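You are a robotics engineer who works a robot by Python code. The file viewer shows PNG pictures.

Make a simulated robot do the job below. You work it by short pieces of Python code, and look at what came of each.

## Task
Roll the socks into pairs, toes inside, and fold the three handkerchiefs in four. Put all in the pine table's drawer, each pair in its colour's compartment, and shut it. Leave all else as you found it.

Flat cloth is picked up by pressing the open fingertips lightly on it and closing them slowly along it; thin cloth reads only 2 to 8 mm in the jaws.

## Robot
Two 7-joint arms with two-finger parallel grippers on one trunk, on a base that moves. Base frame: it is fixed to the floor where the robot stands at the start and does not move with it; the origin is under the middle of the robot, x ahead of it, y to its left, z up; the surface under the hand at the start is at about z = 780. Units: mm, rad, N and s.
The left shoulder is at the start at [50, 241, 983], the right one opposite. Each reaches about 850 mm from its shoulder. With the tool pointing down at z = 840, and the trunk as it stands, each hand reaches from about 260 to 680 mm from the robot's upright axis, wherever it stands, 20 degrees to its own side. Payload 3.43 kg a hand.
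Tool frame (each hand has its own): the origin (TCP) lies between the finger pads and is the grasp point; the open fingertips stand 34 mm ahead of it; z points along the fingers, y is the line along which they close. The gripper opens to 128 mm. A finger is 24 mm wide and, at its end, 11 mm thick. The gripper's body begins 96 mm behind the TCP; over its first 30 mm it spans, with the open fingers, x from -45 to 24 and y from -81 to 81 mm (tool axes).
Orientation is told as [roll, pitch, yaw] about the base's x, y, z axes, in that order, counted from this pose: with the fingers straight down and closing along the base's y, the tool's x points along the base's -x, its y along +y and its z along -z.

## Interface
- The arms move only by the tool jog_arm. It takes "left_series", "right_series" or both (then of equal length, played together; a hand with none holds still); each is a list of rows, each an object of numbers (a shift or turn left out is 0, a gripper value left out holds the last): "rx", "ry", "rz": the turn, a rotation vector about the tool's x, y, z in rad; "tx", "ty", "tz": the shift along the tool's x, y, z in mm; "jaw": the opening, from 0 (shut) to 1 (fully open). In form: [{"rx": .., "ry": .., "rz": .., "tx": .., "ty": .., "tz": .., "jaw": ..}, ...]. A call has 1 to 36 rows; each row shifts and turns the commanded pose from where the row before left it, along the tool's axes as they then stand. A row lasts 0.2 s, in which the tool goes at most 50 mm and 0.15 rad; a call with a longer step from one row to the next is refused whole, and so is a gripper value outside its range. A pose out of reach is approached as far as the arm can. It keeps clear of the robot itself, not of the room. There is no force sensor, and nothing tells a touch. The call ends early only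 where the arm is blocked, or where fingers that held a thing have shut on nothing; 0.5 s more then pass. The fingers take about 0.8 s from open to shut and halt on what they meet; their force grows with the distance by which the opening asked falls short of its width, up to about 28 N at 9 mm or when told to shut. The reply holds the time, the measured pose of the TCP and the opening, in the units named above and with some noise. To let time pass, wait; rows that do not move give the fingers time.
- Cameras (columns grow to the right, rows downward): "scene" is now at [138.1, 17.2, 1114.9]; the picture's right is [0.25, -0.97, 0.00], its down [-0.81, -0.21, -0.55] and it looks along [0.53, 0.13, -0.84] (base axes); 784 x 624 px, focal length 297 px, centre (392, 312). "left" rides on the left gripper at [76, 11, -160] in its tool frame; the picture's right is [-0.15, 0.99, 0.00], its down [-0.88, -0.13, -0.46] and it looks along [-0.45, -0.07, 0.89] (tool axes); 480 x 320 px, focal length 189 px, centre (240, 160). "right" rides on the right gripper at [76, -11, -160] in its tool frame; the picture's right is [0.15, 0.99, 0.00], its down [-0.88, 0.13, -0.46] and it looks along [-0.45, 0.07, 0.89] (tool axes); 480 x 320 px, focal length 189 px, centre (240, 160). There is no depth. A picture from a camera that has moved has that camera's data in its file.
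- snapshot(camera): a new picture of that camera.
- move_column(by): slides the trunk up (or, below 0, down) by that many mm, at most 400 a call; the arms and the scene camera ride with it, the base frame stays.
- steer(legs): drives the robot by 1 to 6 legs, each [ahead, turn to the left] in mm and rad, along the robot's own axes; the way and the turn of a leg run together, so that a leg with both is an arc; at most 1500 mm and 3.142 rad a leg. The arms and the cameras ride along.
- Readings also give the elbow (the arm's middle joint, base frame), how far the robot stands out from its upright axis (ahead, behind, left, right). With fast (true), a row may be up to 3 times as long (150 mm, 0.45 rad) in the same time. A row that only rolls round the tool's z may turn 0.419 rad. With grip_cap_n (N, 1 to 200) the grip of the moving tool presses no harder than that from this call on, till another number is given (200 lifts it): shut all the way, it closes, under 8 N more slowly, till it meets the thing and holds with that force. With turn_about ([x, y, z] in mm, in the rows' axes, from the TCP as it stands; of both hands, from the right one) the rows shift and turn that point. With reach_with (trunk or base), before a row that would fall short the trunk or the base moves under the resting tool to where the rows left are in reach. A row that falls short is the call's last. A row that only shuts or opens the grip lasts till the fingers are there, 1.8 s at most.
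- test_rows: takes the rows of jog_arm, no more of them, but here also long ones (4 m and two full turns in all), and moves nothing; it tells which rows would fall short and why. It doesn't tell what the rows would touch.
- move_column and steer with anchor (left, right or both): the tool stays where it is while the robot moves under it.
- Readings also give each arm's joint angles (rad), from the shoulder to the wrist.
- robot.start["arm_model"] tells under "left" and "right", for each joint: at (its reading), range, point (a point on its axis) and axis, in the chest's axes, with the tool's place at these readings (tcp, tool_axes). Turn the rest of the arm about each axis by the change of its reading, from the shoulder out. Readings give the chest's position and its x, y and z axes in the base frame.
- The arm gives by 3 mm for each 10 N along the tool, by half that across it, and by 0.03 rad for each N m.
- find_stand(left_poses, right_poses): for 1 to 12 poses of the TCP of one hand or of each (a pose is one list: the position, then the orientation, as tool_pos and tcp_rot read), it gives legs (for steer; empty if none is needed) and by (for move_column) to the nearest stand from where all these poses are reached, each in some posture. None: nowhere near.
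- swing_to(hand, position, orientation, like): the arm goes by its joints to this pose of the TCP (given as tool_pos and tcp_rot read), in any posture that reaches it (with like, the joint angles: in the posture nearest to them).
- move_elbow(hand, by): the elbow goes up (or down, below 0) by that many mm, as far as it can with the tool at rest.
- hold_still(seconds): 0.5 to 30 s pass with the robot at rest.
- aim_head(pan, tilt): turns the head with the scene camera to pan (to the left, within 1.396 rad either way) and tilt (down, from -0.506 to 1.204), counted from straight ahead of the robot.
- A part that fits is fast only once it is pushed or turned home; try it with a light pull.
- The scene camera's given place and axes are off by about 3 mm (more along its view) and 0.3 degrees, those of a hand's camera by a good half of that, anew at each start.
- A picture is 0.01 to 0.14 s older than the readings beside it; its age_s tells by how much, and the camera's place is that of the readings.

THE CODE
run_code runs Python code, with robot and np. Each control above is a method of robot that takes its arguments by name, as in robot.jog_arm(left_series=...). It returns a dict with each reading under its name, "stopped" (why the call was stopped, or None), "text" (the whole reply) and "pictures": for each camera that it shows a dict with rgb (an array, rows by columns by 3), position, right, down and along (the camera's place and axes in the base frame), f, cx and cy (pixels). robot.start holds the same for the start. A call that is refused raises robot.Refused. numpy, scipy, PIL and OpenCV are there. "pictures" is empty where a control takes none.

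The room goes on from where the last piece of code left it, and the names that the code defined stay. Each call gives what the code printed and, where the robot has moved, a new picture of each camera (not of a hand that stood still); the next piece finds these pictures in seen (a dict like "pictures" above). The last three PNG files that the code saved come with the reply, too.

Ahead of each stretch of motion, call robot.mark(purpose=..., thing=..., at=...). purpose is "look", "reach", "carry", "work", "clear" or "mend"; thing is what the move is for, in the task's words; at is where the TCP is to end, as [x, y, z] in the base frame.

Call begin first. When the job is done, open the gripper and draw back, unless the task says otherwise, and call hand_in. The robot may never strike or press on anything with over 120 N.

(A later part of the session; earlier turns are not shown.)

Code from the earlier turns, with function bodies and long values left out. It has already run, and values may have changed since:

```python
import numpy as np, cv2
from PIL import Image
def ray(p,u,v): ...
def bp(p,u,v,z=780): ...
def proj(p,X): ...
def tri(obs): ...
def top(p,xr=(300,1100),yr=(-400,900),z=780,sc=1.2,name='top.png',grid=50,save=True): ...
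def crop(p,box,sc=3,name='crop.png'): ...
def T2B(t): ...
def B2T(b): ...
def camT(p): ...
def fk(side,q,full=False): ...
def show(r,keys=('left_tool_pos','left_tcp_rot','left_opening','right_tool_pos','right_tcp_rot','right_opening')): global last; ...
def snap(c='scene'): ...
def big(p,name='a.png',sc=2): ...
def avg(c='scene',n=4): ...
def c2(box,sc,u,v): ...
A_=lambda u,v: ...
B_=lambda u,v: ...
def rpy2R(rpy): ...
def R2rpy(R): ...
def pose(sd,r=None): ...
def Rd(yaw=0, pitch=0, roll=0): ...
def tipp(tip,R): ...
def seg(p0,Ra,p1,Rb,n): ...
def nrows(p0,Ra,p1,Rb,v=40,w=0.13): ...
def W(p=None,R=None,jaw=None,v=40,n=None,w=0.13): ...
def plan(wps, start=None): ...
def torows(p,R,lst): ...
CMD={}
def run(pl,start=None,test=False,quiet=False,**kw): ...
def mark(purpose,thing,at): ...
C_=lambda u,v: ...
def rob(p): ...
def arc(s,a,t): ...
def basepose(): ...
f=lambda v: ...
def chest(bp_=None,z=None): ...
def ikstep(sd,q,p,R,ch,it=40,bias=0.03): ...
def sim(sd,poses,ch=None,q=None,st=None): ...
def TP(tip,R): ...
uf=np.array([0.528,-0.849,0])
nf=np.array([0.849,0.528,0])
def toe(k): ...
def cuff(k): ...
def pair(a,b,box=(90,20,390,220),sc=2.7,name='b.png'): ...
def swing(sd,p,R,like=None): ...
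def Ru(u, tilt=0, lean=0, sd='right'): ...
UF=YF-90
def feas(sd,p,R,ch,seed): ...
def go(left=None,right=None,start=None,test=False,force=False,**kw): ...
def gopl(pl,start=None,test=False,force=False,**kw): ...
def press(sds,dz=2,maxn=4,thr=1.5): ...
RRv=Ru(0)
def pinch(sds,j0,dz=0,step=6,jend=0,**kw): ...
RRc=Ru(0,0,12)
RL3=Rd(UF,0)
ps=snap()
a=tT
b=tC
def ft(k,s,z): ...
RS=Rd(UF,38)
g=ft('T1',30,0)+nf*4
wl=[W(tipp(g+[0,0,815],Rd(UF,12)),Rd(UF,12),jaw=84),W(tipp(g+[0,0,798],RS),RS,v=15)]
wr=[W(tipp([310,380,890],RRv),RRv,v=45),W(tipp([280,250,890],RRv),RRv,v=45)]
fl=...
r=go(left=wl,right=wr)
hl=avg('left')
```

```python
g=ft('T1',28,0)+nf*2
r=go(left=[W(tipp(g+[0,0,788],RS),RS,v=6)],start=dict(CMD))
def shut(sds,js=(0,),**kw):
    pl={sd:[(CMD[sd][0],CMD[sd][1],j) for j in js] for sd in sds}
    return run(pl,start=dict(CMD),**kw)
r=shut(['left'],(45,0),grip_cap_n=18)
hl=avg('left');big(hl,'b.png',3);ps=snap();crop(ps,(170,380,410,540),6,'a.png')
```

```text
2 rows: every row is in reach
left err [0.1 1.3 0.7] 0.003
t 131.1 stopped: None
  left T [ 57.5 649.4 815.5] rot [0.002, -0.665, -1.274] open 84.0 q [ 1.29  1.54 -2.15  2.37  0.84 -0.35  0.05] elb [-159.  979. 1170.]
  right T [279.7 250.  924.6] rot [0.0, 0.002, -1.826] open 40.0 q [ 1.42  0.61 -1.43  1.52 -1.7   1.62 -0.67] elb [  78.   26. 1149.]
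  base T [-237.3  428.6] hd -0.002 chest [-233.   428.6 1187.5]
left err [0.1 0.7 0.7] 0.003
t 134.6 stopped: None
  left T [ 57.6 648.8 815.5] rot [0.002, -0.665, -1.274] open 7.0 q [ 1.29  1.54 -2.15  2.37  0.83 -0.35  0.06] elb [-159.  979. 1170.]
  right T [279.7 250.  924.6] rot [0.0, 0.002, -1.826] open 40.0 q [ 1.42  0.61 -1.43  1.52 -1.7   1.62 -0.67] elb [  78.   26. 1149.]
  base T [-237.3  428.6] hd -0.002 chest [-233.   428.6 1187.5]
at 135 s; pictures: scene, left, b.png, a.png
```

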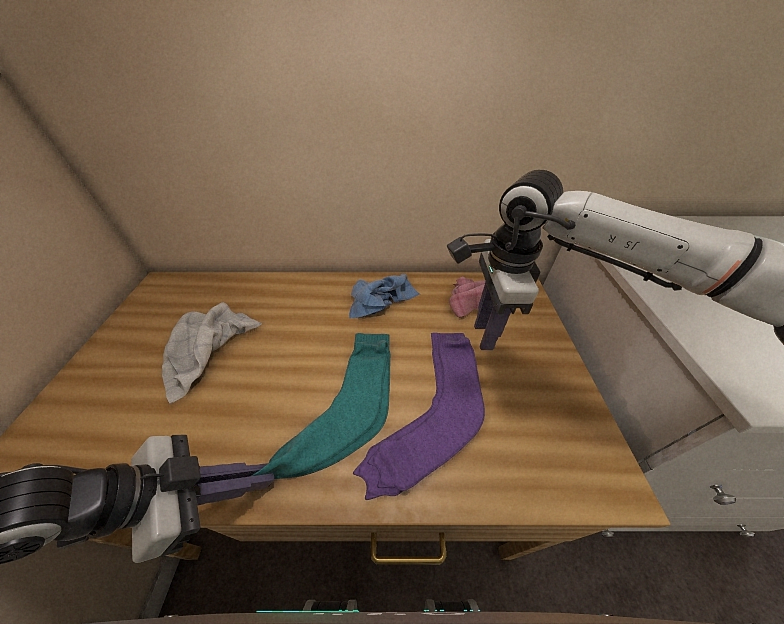

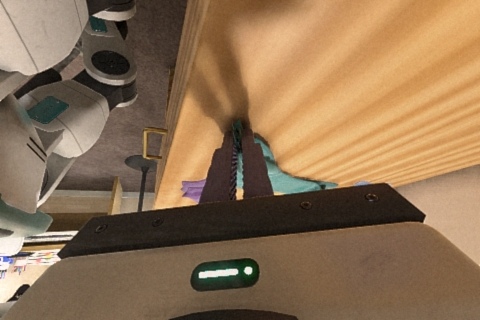

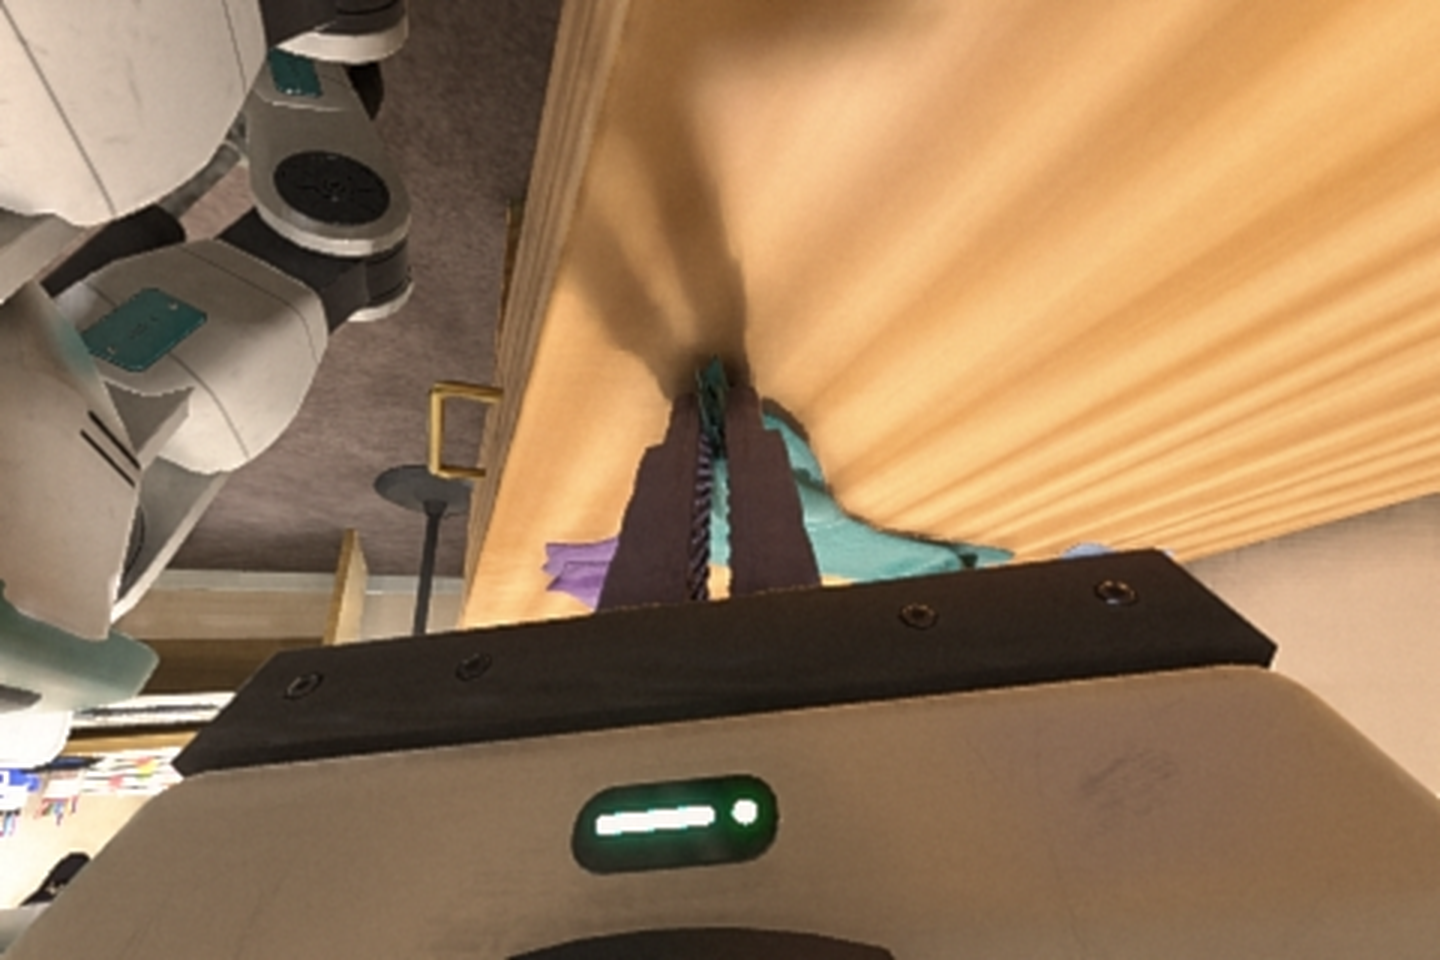

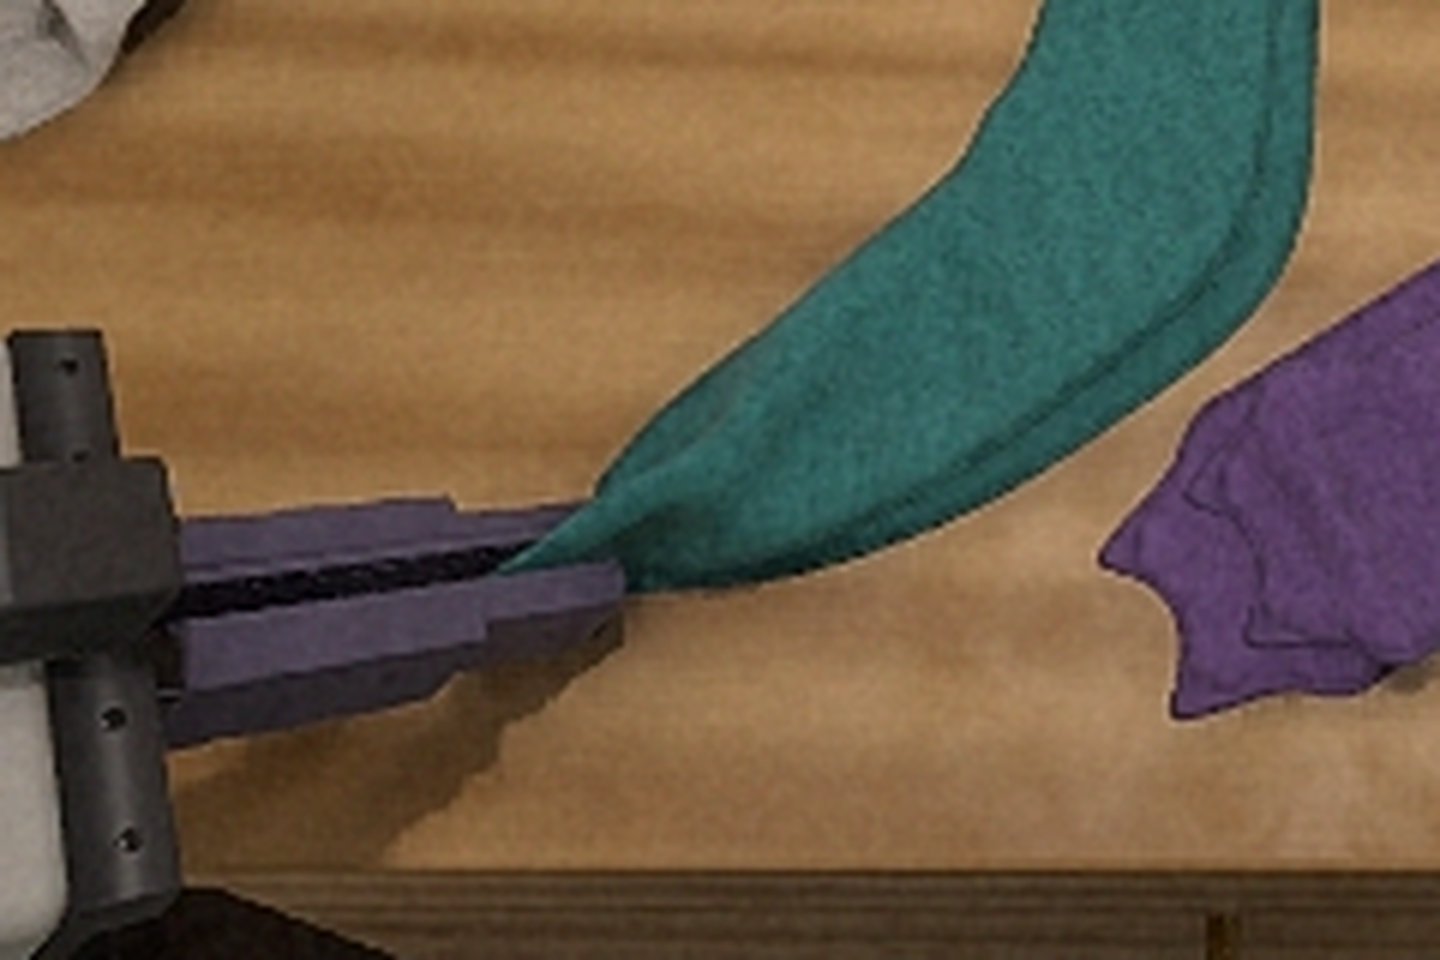

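```python
mark('work','teal socks',ft('T1',125,830))
g0=ft('T1',0,0)+nf*4
fl=[W(tipp(g0+uf*s+[0,0,z],Rd(UF,p)),Rd(UF,p),w=0.145,v=15) for s,z,p in((33,812,22),(55,838,-5),(90,840,-30),(118,820,-45),(124,806,-47))]
r=go(left=fl,start=dict(CMD))
hl=avg('left');big(hl,'b.png',3);ps=snap();crop(ps,(200,360,440,520),6,'a.png')
```

```text
16 rows: every row is in reach
left err [0.3 0.2 1.1] 0.008
t 138.3 stopped: None
  left T [134.3 528.9 830.3] rot [0.004, 0.824, -1.274] open 6.6 q [ 1.42 -0.08 -2.06  1.13  1.8  -1.89  0.21] elb [ 120.  625. 1131.]
  right T [279.5 250.2 924.8] rot [0.0, 0.002, -1.826] open 40.0 q [ 1.42  0.61 -1.43  1.52 -1.7   1.62 -0.67] elb [  78.   26. 1149.]
  base T [-237.3  428.6] hd -0.002 chest [-233.2  428.7 1187.8]
at 139 s; pictures: scene, left, b.png, a.png
```

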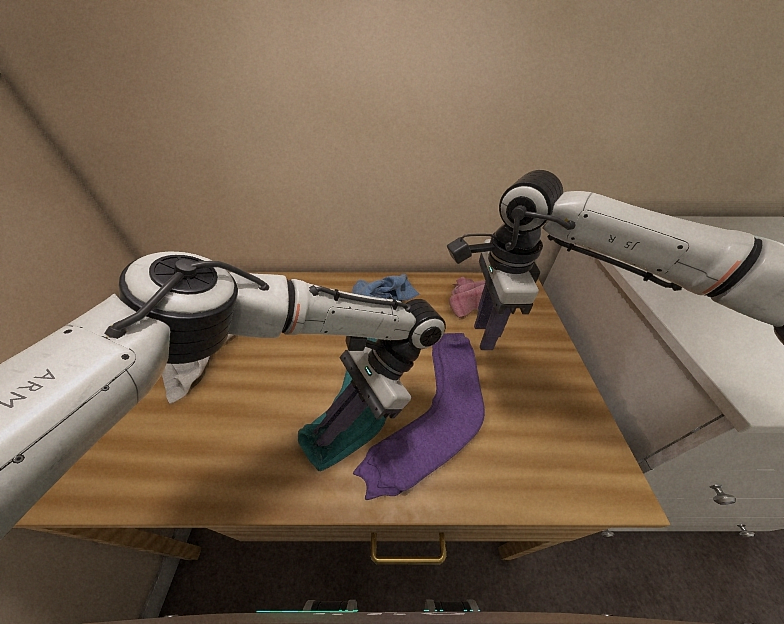

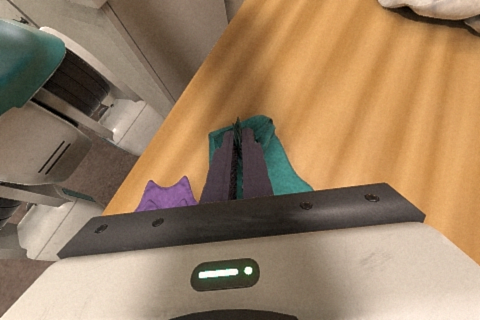

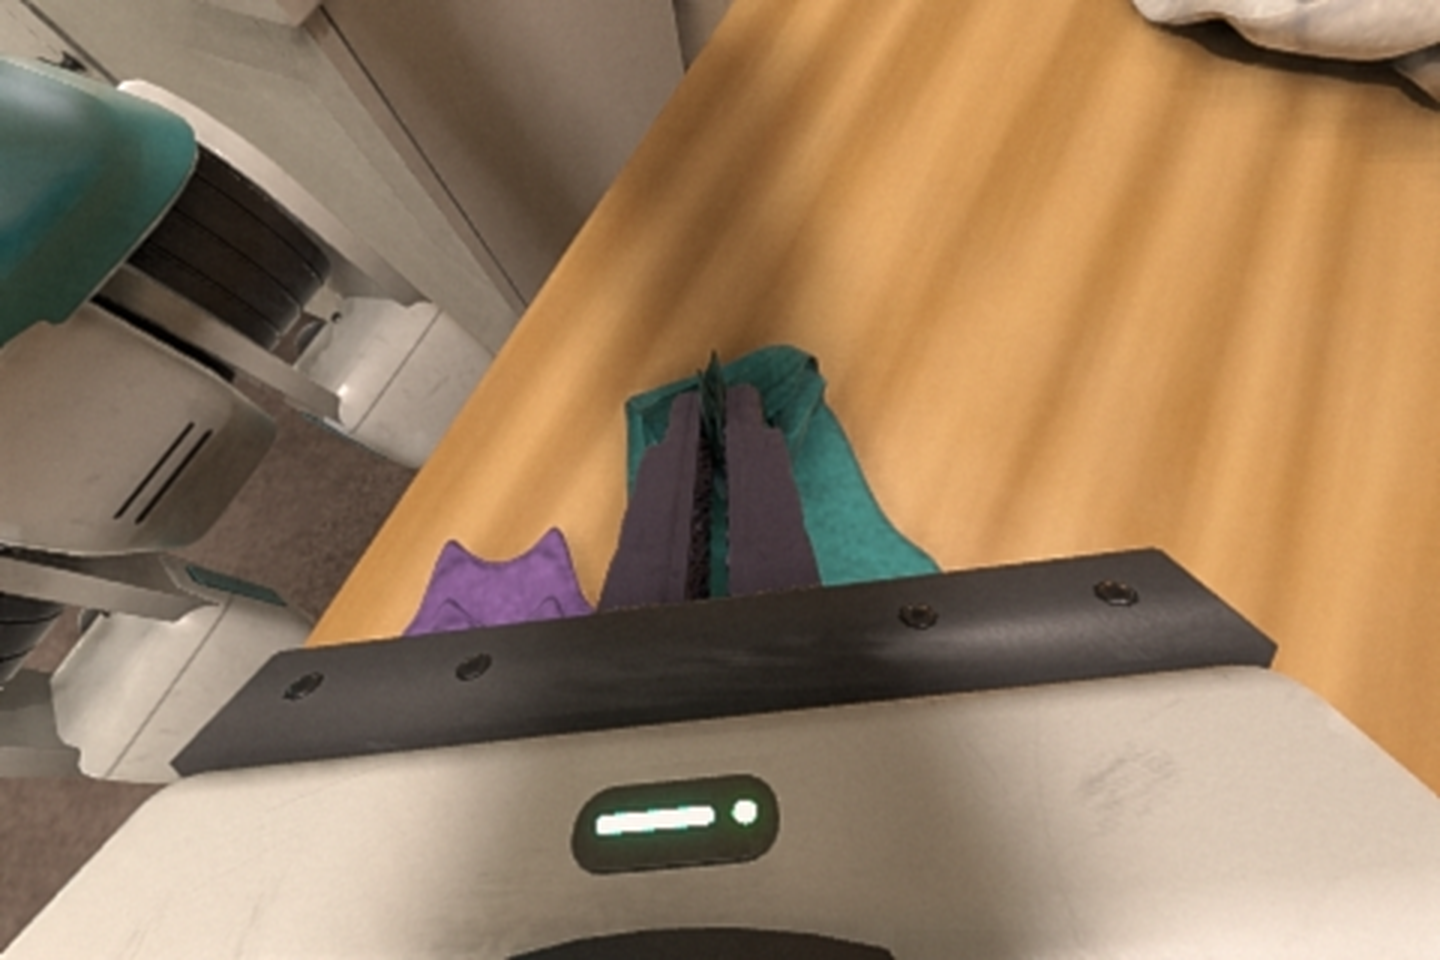

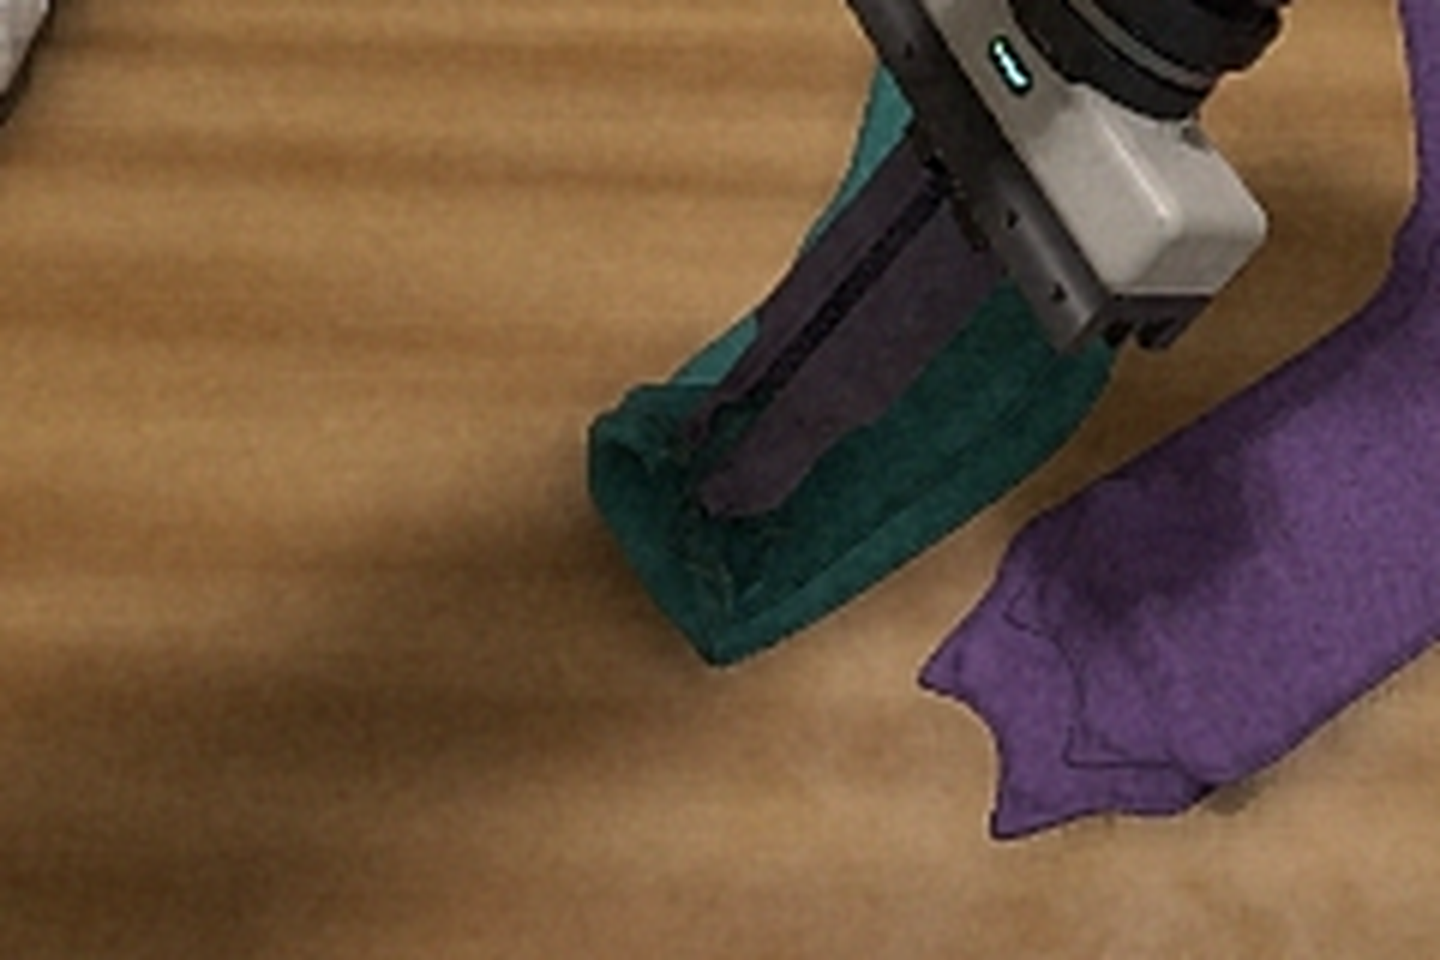

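```python
def sn(X,k='T1'): v=np.array(X)-toe(k);return np.round([v@uf,v@nf,X[2]],1)
for uv in [(590,480),(720,665),(600,425)]:
    print(sn(bp(ps,*c2((200,360),6,*uv),790)))
for uv in [(628,400),(790,345),(820,370)]:
    print(sn(bp(hl,*c2((0,0),3,*uv),795)))
hr=avg('right');big(hr,'b.png',3)
ps=avg();im=ps['rgb'][400:490,280:400].astype(float);im=(255*(im/255)**0.55).astype(np.uint8);Image.fromarray(im).resize((1440,1080),Image.LANCZOS).save('a.png')
```

```text
[ 86.9  33.8 790. ]
[100.2 -34.9 790. ]
[ 95.3  48.2 790. ]
[ 99.5 -31.3 795. ]
[ 85.   36.7 795. ]
[ 98.5  46.7 795. ]
at 140 s; pictures: b.png, a.png
```

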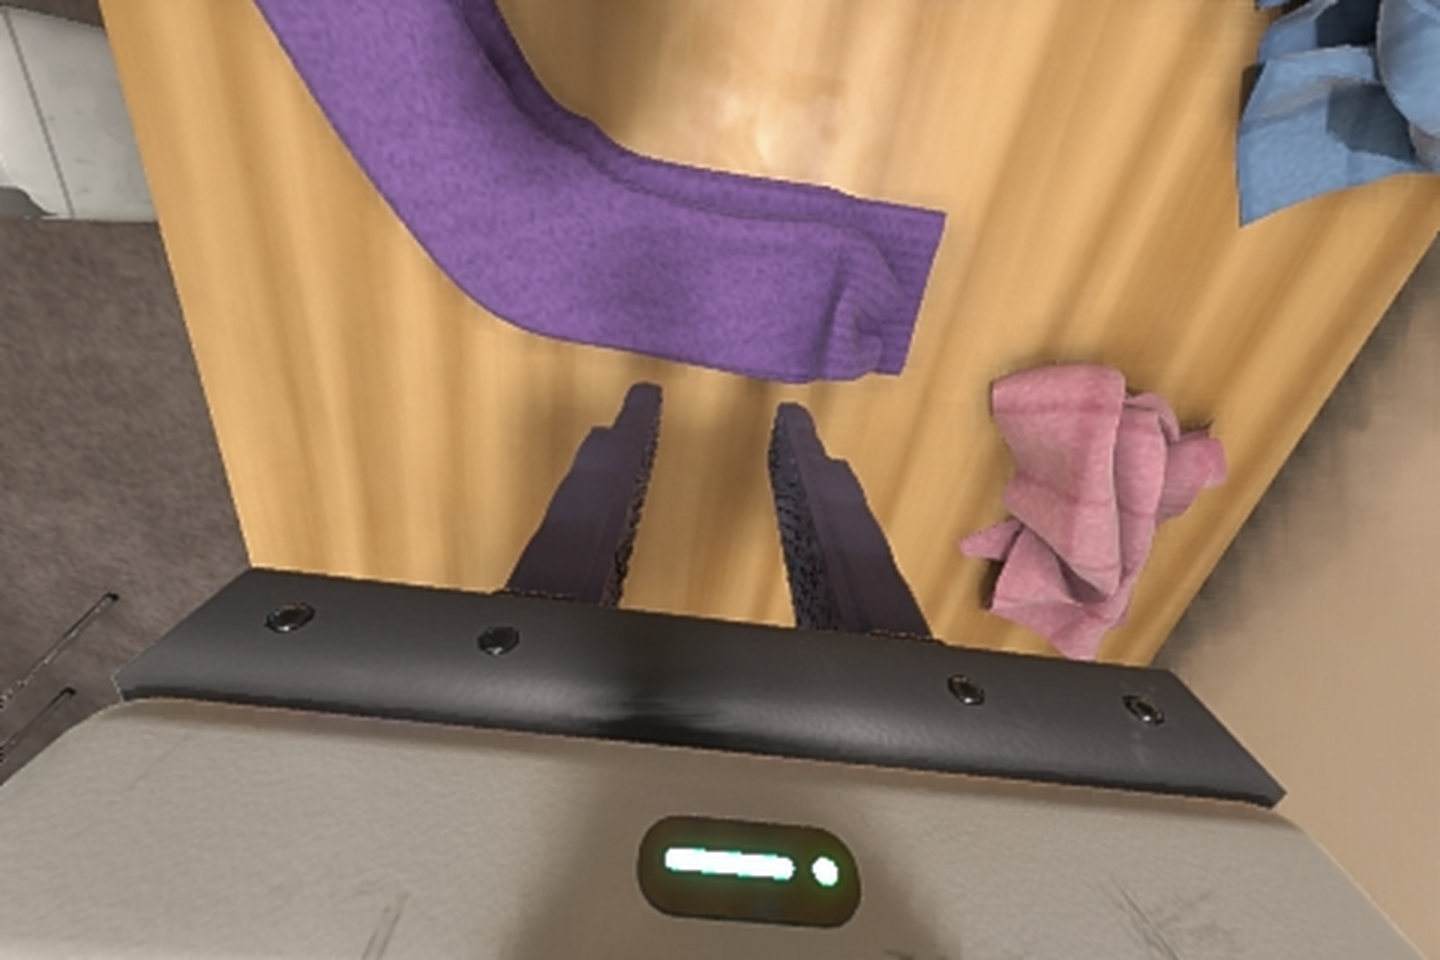

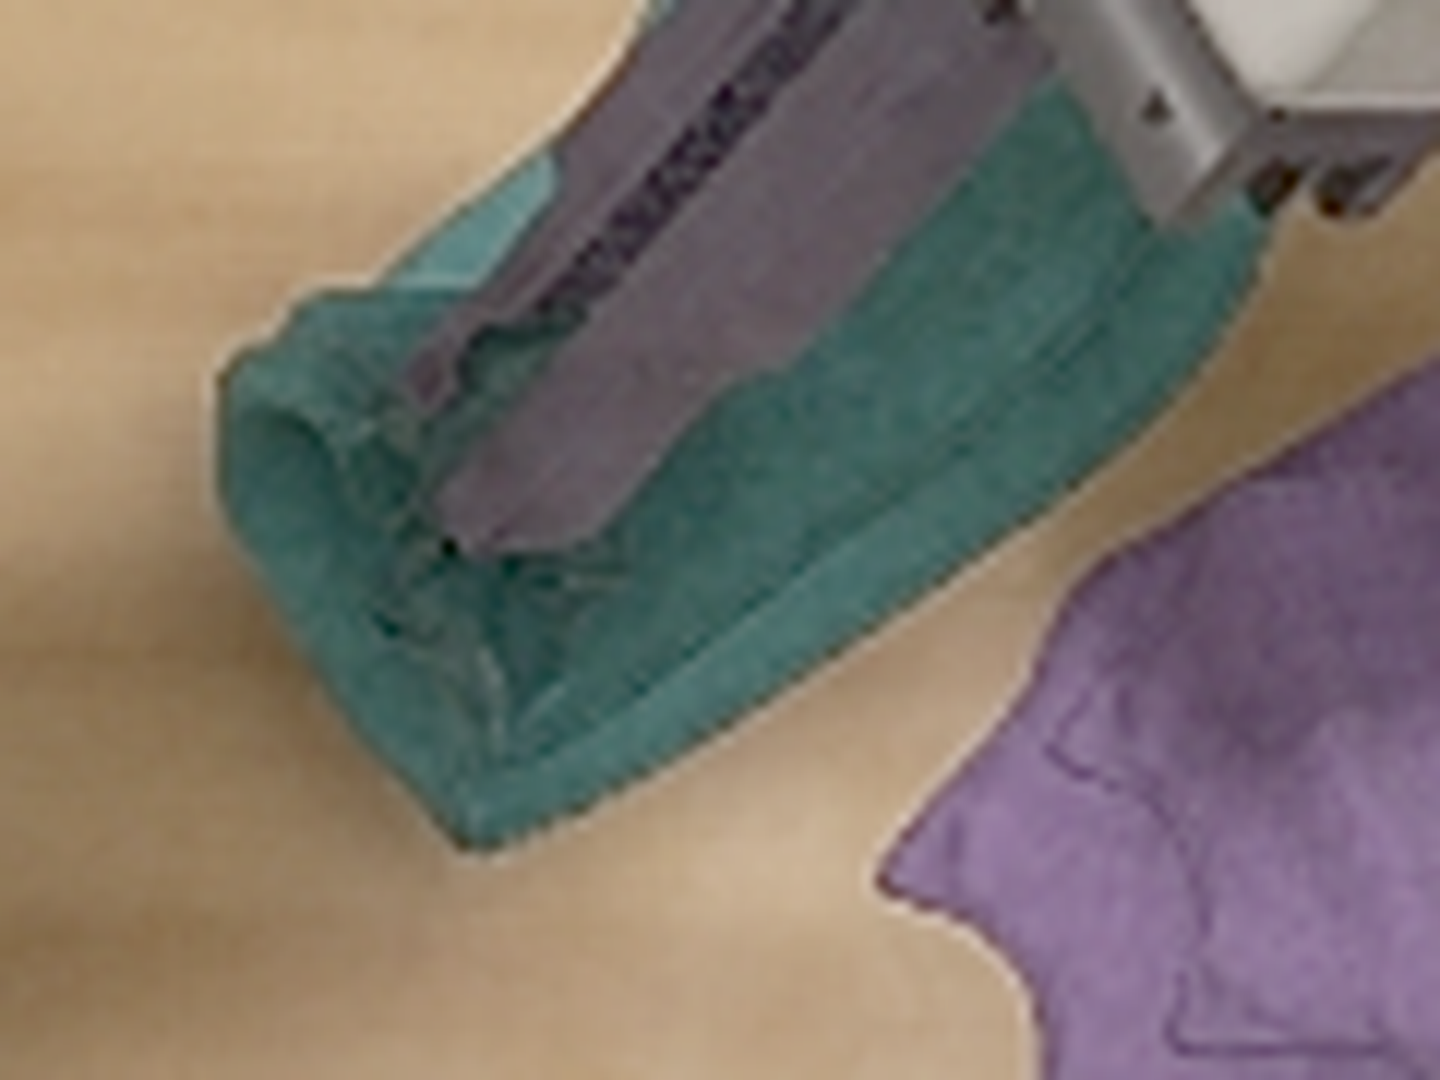

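```python
RE=Rd(UF,-47)
fl=[W(tipp(g0+uf*142+[0,0,802],RE),RE,v=10),W(tipp(g0+uf*146+[0,0,802],RE),RE,jaw=40),W(tipp(g0+uf*160+[0,0,806],RE),RE,jaw=56,n=3),W(tipp(g0+uf*175+[0,0,850],Rd(UF,-35)),Rd(UF,-35),v=25)]
r=go(left=fl,start=dict(CMD))
def gam(p,box,sc,name,g=0.6):
    im=p['rgb'][box[1]:box[3],box[0]:box[2]].astype(float);im=(255*(im/255)**g).astype(np.uint8)
    Image.fromarray(im).resize((int(im.shape[1]*sc),int(im.shape[0]*sc)),Image.LANCZOS).save(name)
hl=avg('left');gam(hl,(140,40,340,200),7,'b.png',0.8);ps=avg();gam(ps,(260,390,420,510),9,'a.png')
```

```text
8 rows: every row is in reach
left err [0.2 0.2 0.6] 0.01
t 142.2 stopped: None
  left T [158.3 490.2 878.5] rot [0.009, 0.607, -1.272] open 56.4 q [ 1.56 -0.04 -1.94  1.25  1.82 -1.81  0.25] elb [ 127.  638. 1175.]
  right T [279.7 250.1 924.8] rot [0.0, 0.004, -1.826] open 40.0 q [ 1.42  0.61 -1.43  1.53 -1.7   1.62 -0.67] elb [  78.   26. 1148.]
  base T [-237.3  428.6] hd -0.002 chest [-233.   428.6 1185.8]
at 143 s; pictures: scene, left, b.png, a.png
```

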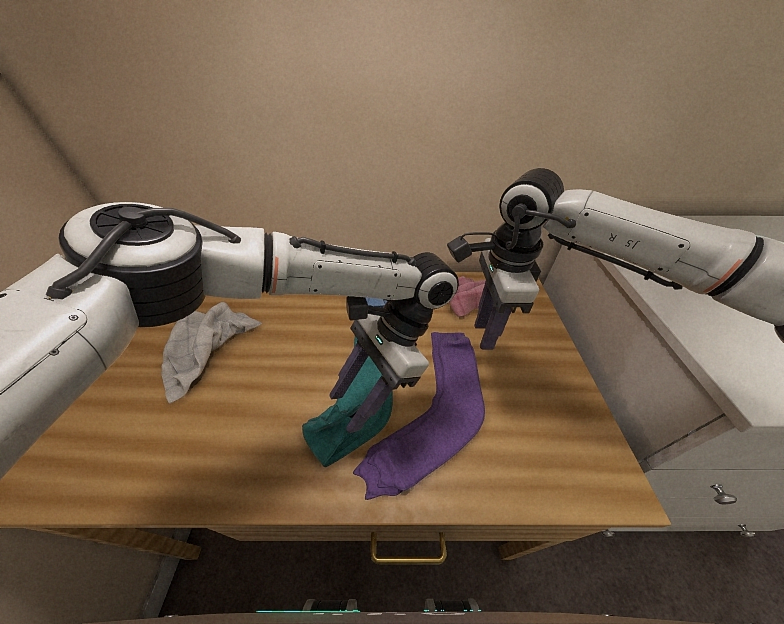

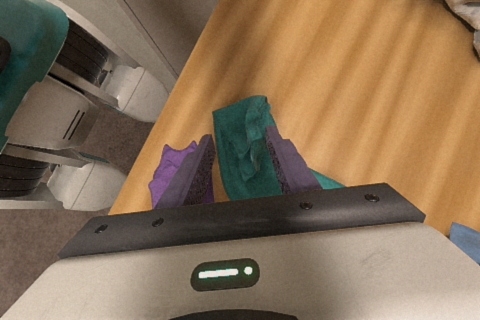

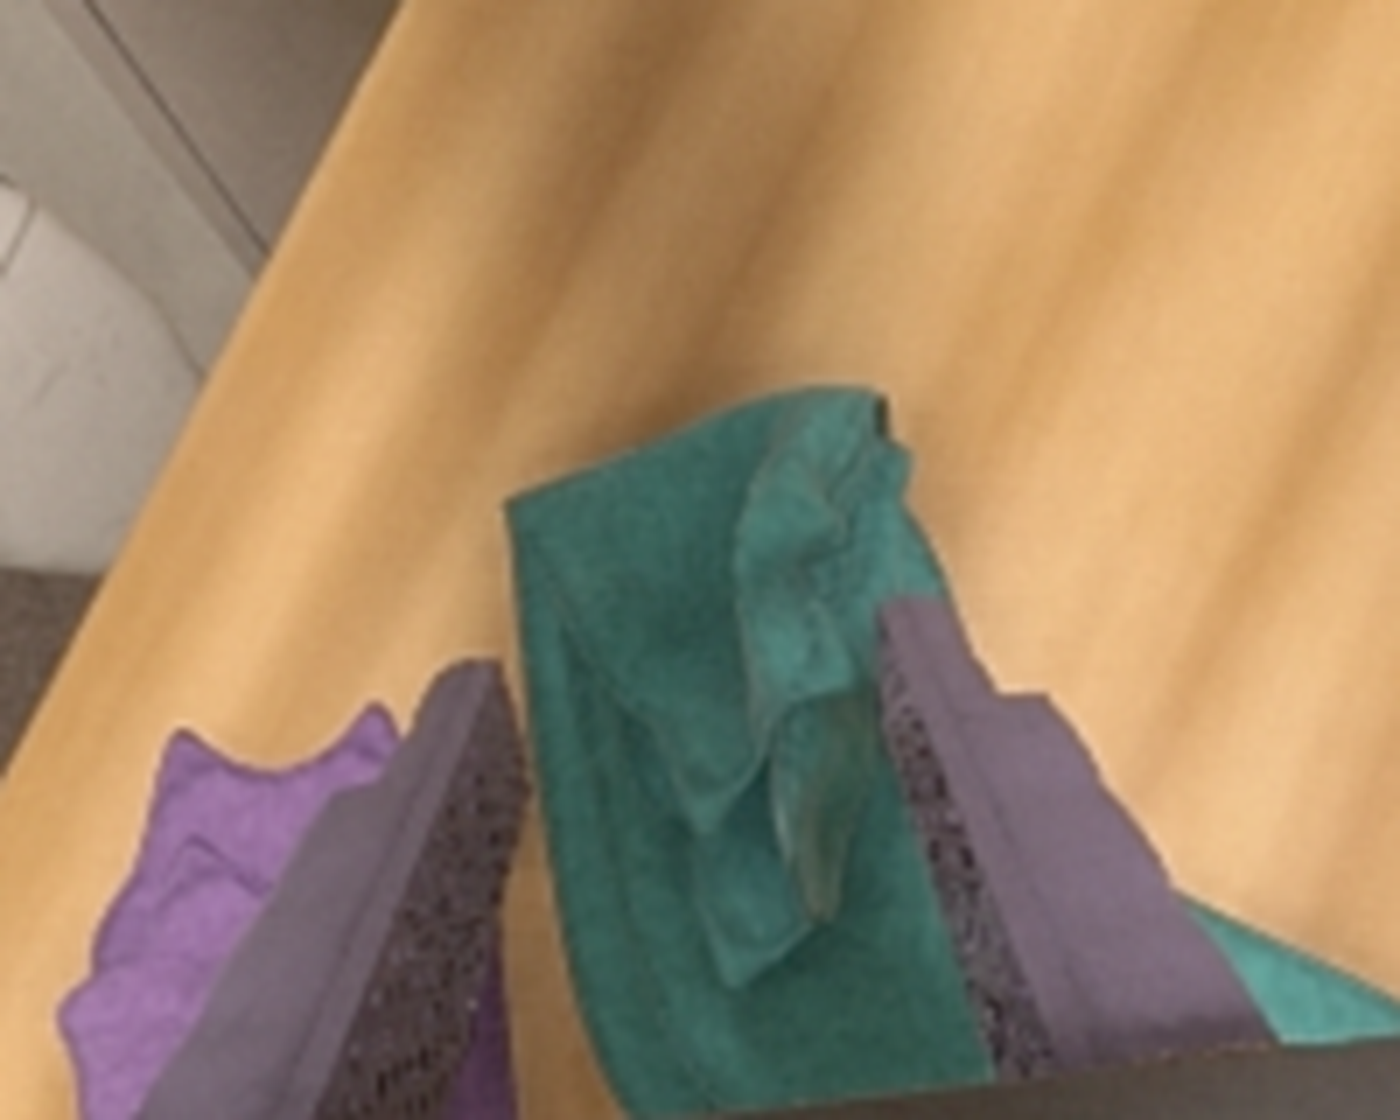

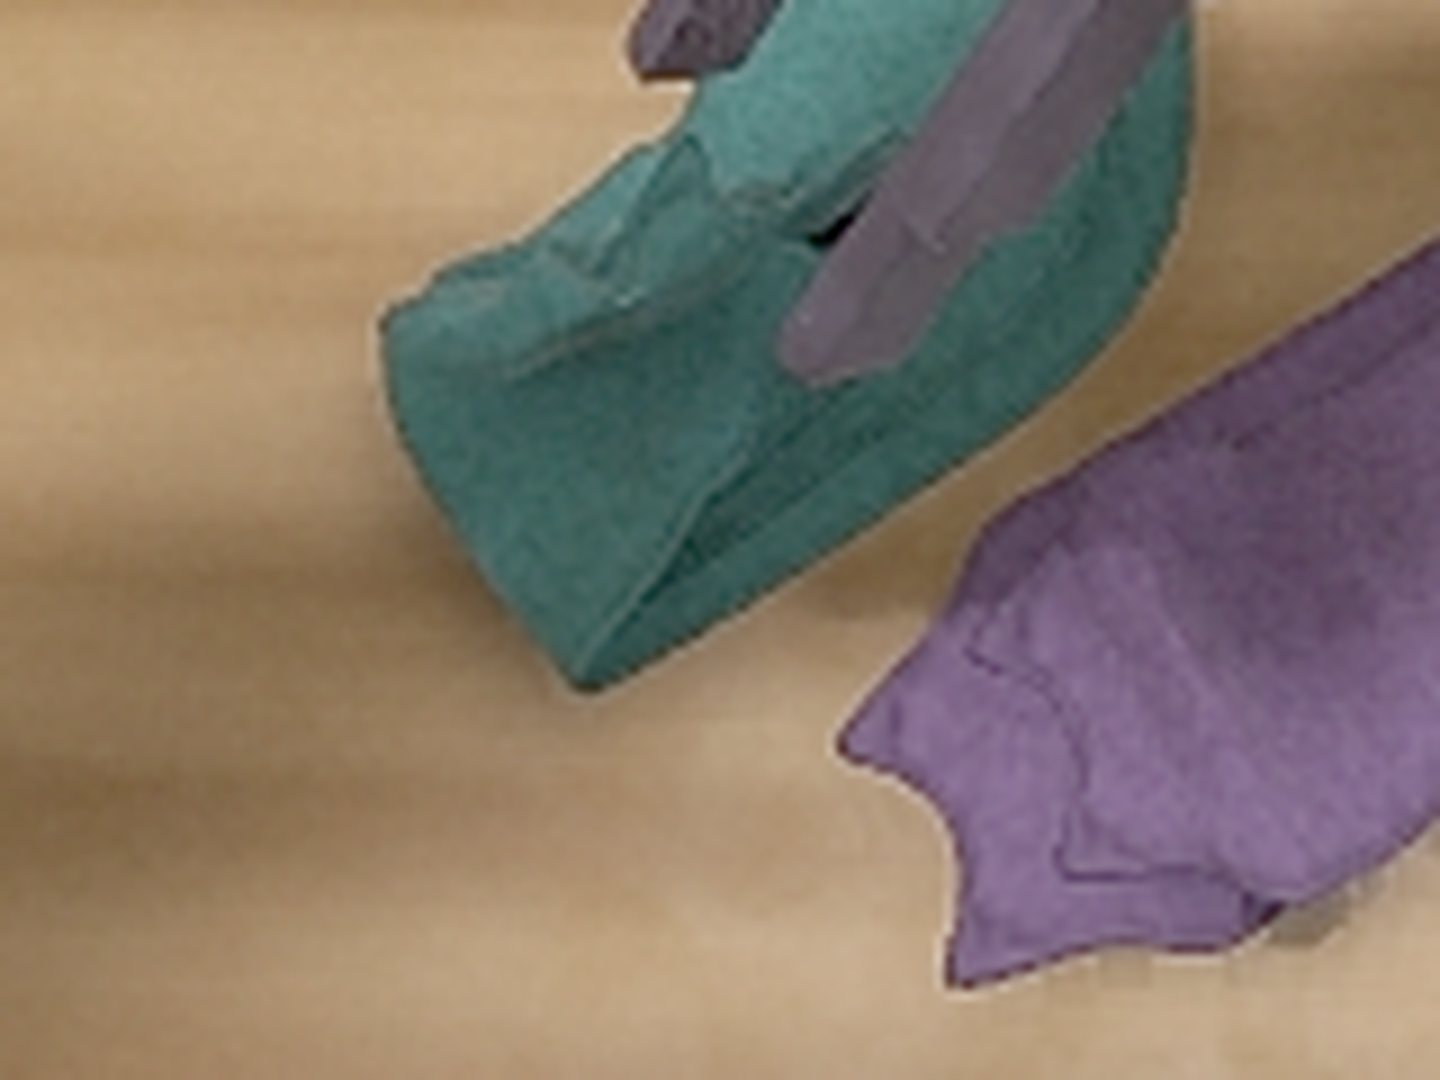

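```python
for uv in [(385,330),(585,690),(440,480),(890,140)]: print(sn(bp(ps,*c2((260,390),9,*uv),790)))
for uv in [(505,500),(840,390),(735,985),(820,915)]: print(sn(bp(hl,*c2((140,40),7,*uv),795)))
RF=Ru(UF+4,8,0,'left')
g=ft('T1',116,0)+nf*6
mark('work','teal socks',g+[0,0,820])
r=go(left=[W(tipp(g+[0,0,825],RF),RF,jaw=50,w=0.148)])
hl=avg('left');gam(hl,(140,40,340,200),7,'b.png',0.8);ps=avg();gam(ps,(260,390,420,510),9,'a.png')
```

```text
[102.5  52.1 790. ]
[110.  -33.9 790. ]
[101.   17.4 790. ]
[210.1  34.  790. ]
[109.9 -31.9 795. ]
[ 97.2  39.6 795. ]
[215.    2.7 795. ]
[203.6  20.9 795. ]
12 rows: every row is in reach
left err [-1.  -0.2  0.4] 0.007
t 145.3 stopped: None
  left T [114.6 561.3 859.1] rot [-0.14, 0.005, 0.374] open 50.5 q [ 1.63  0.76 -1.99  2.23  1.28 -1.12  2.16] elb [  56.  869. 1193.]
  right T [279.5 250.1 924.6] rot [0.0, 0.002, -1.826] open 40.0 q [ 1.41  0.61 -1.43  1.52 -1.7   1.61 -0.67] elb [  78.   26. 1149.]
  base T [-237.3  428.6] hd -0.002 chest [-233.   428.7 1188.3]
at 145 s; pictures: scene, left, b.png, a.png
```

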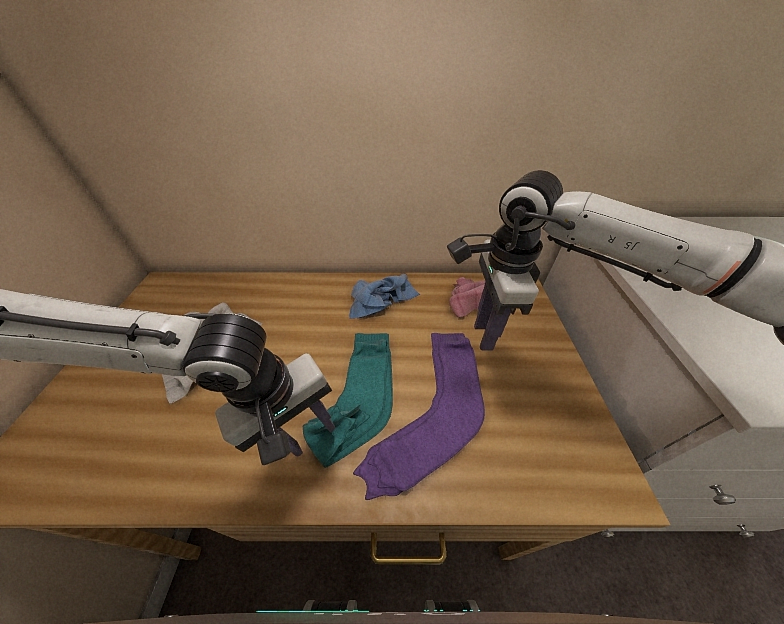

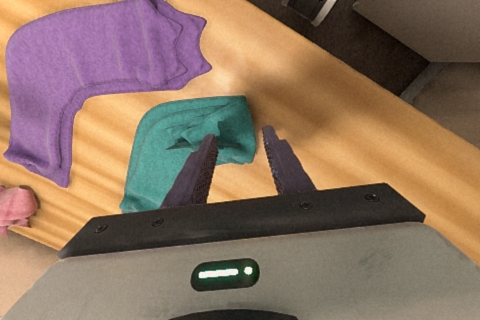

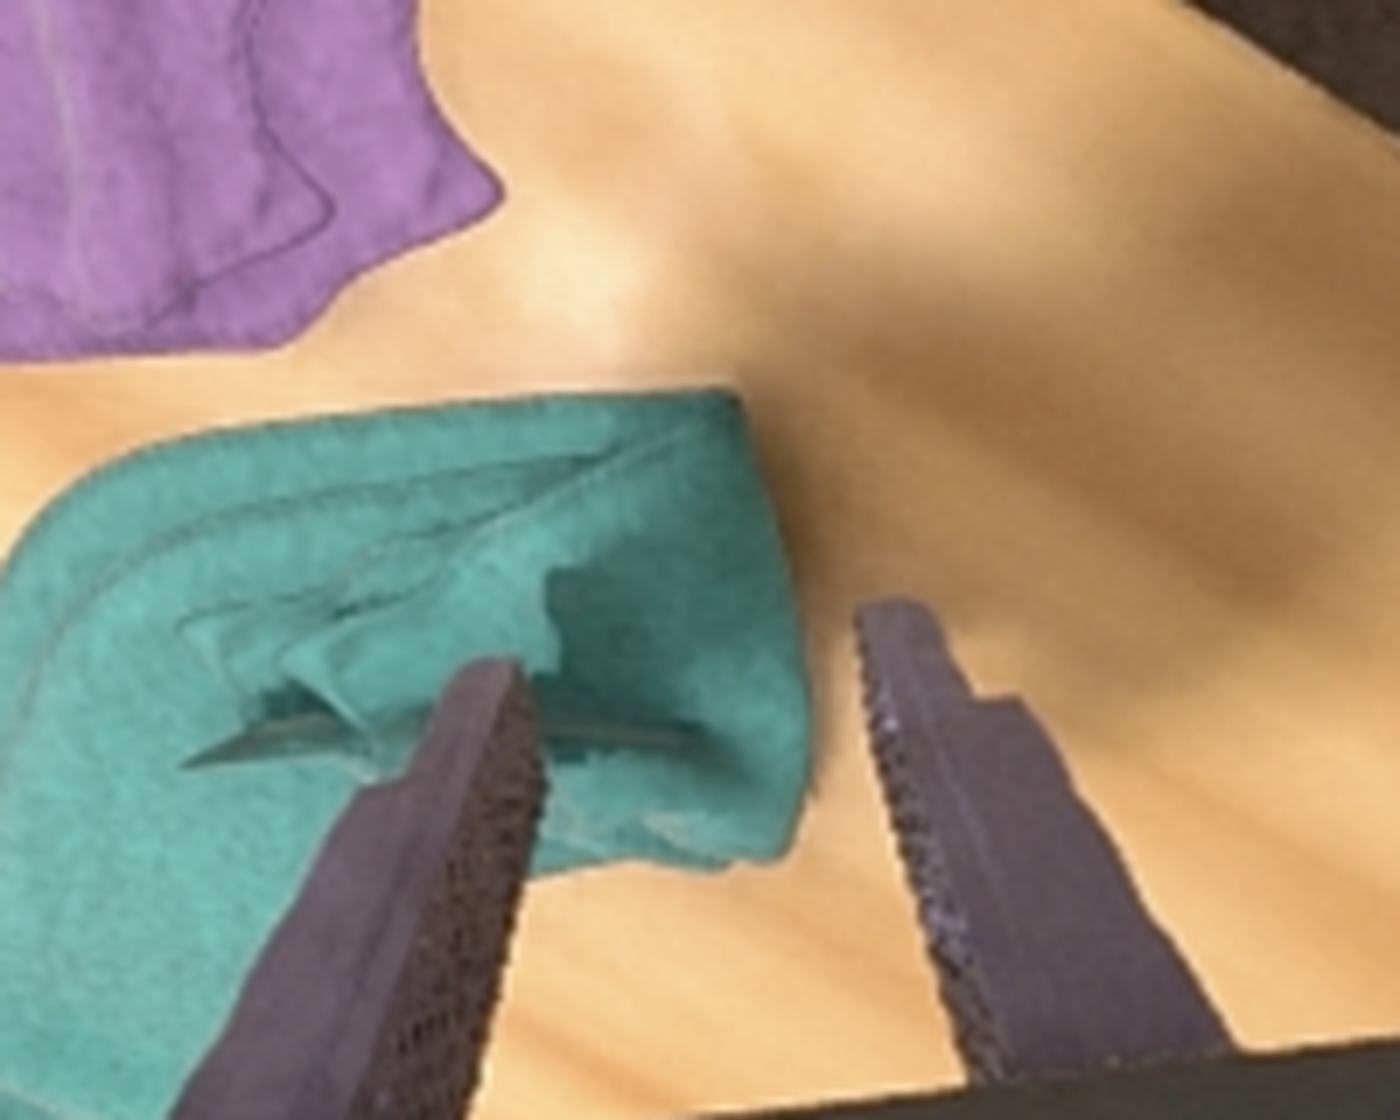

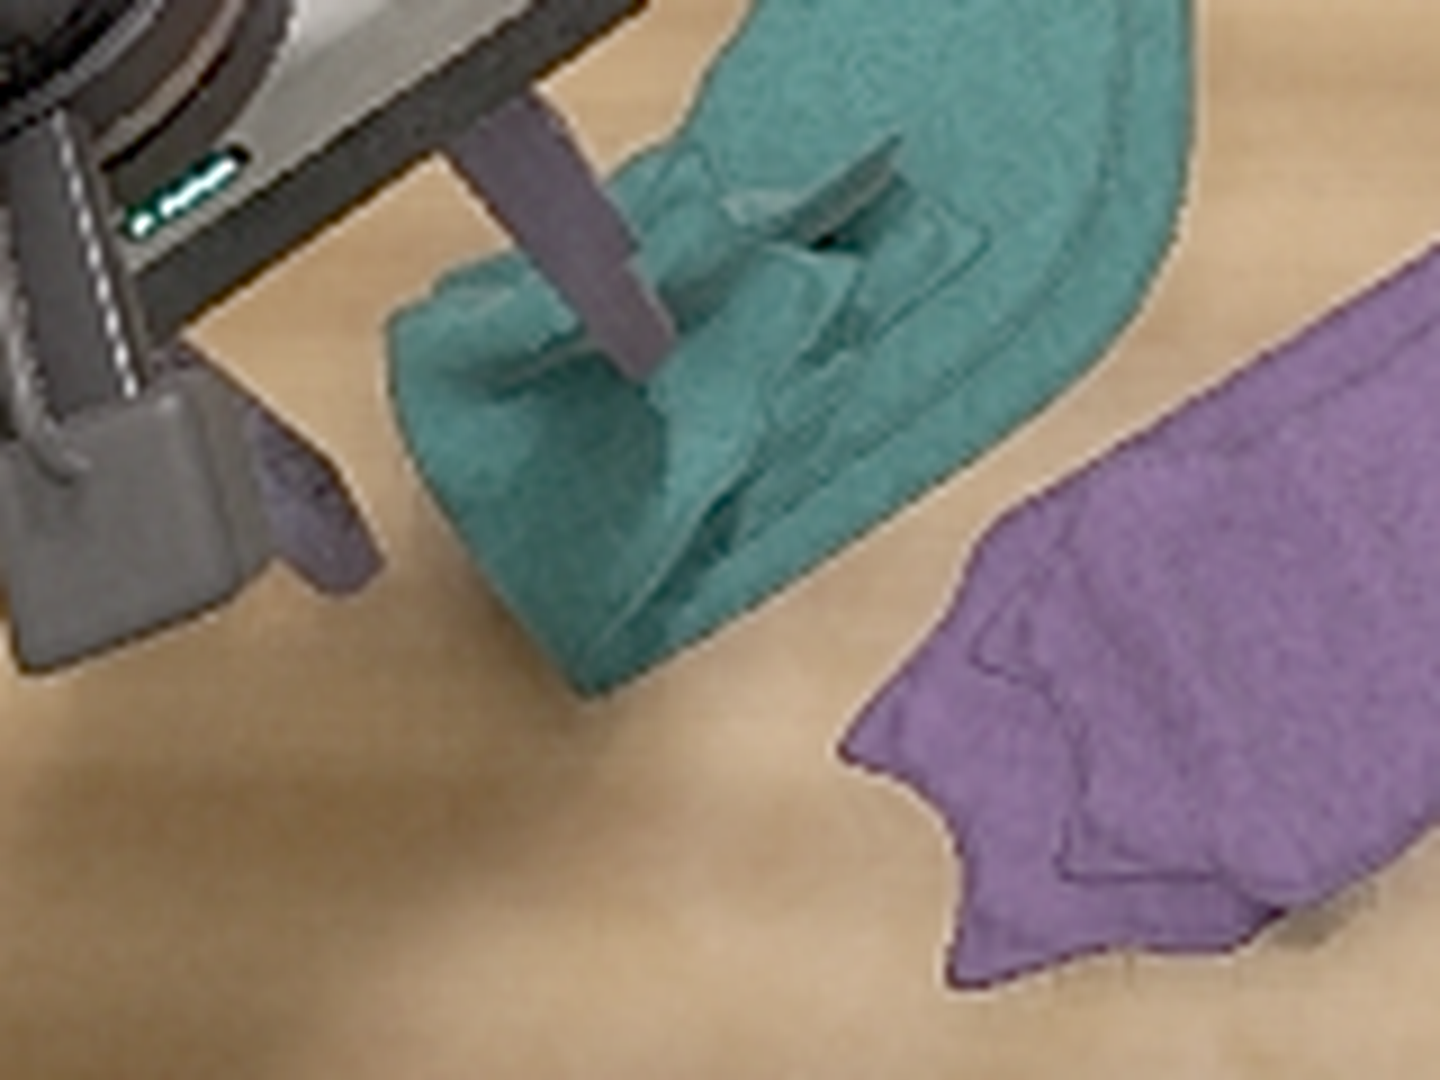

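```python
RV=Ru(UF+3,0,0,'left')
g0=ft('T1',0,0)+nf*11
def at(s,z,R=None,n=0): return tipp(g0+uf*s+nf*n+[0,0,z],RV if R is None else R)
r=go(left=[W(at(150,828),RV,jaw=126,n=3),W(at(159,815),n=2),W(at(159,789),v=10)])
hl=avg('left');gam(hl,(120,40,360,200),6,'b.png',0.8)
r=go(left=[W(at(159-k*7,789),jaw=126-14*k) for k in range(1,7)],start=dict(CMD))
hl=avg('left');gam(hl,(140,40,340,200),7,'c.png',0.8);ps=avg();gam(ps,(260,390,420,510),9,'a.png')
```

```text
8 rows: every row is in reach
left err [ 0.8  0.4 -0.3] 0.008
t 147.3 stopped: None
  left T [146.1 524.2 822.7] rot [0.007, 0.002, 0.349] open 125.6 q [ 1.57  0.48 -1.99  1.92  1.42 -1.18  2.08] elb [ 102.  795. 1177.]
  right T [279.6 250.1 924.8] rot [0.0, 0.002, -1.826] open 40.0 q [ 1.42  0.61 -1.43  1.53 -1.7   1.62 -0.67] elb [  78.   26. 1149.]
  base T [-237.3  428.6] hd -0.002 chest [-233.   428.7 1187.1]
6 rows: every row is in reach
left err [0.3 0.4 0.3] 0.006
t 149.0 stopped: None
  left T [123.5 559.9 823.3] rot [0.004, -0.004, 0.352] open 83.8 q [ 1.58  0.61 -2.03  2.06  1.35 -1.18  2.11] elb [  83.  832. 1180.]
  right T [279.7 250.  924.6] rot [0.0, 0.002, -1.826] open 40.0 q [ 1.42  0.61 -1.43  1.52 -1.7   1.62 -0.67] elb [  78.   26. 1149.]
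  base T [-237.3  428.6] hd -0.002 chest [-233.   428.6 1187.1]
at 150 s; pictures: scene, left, b.png, c.png, a.png
```

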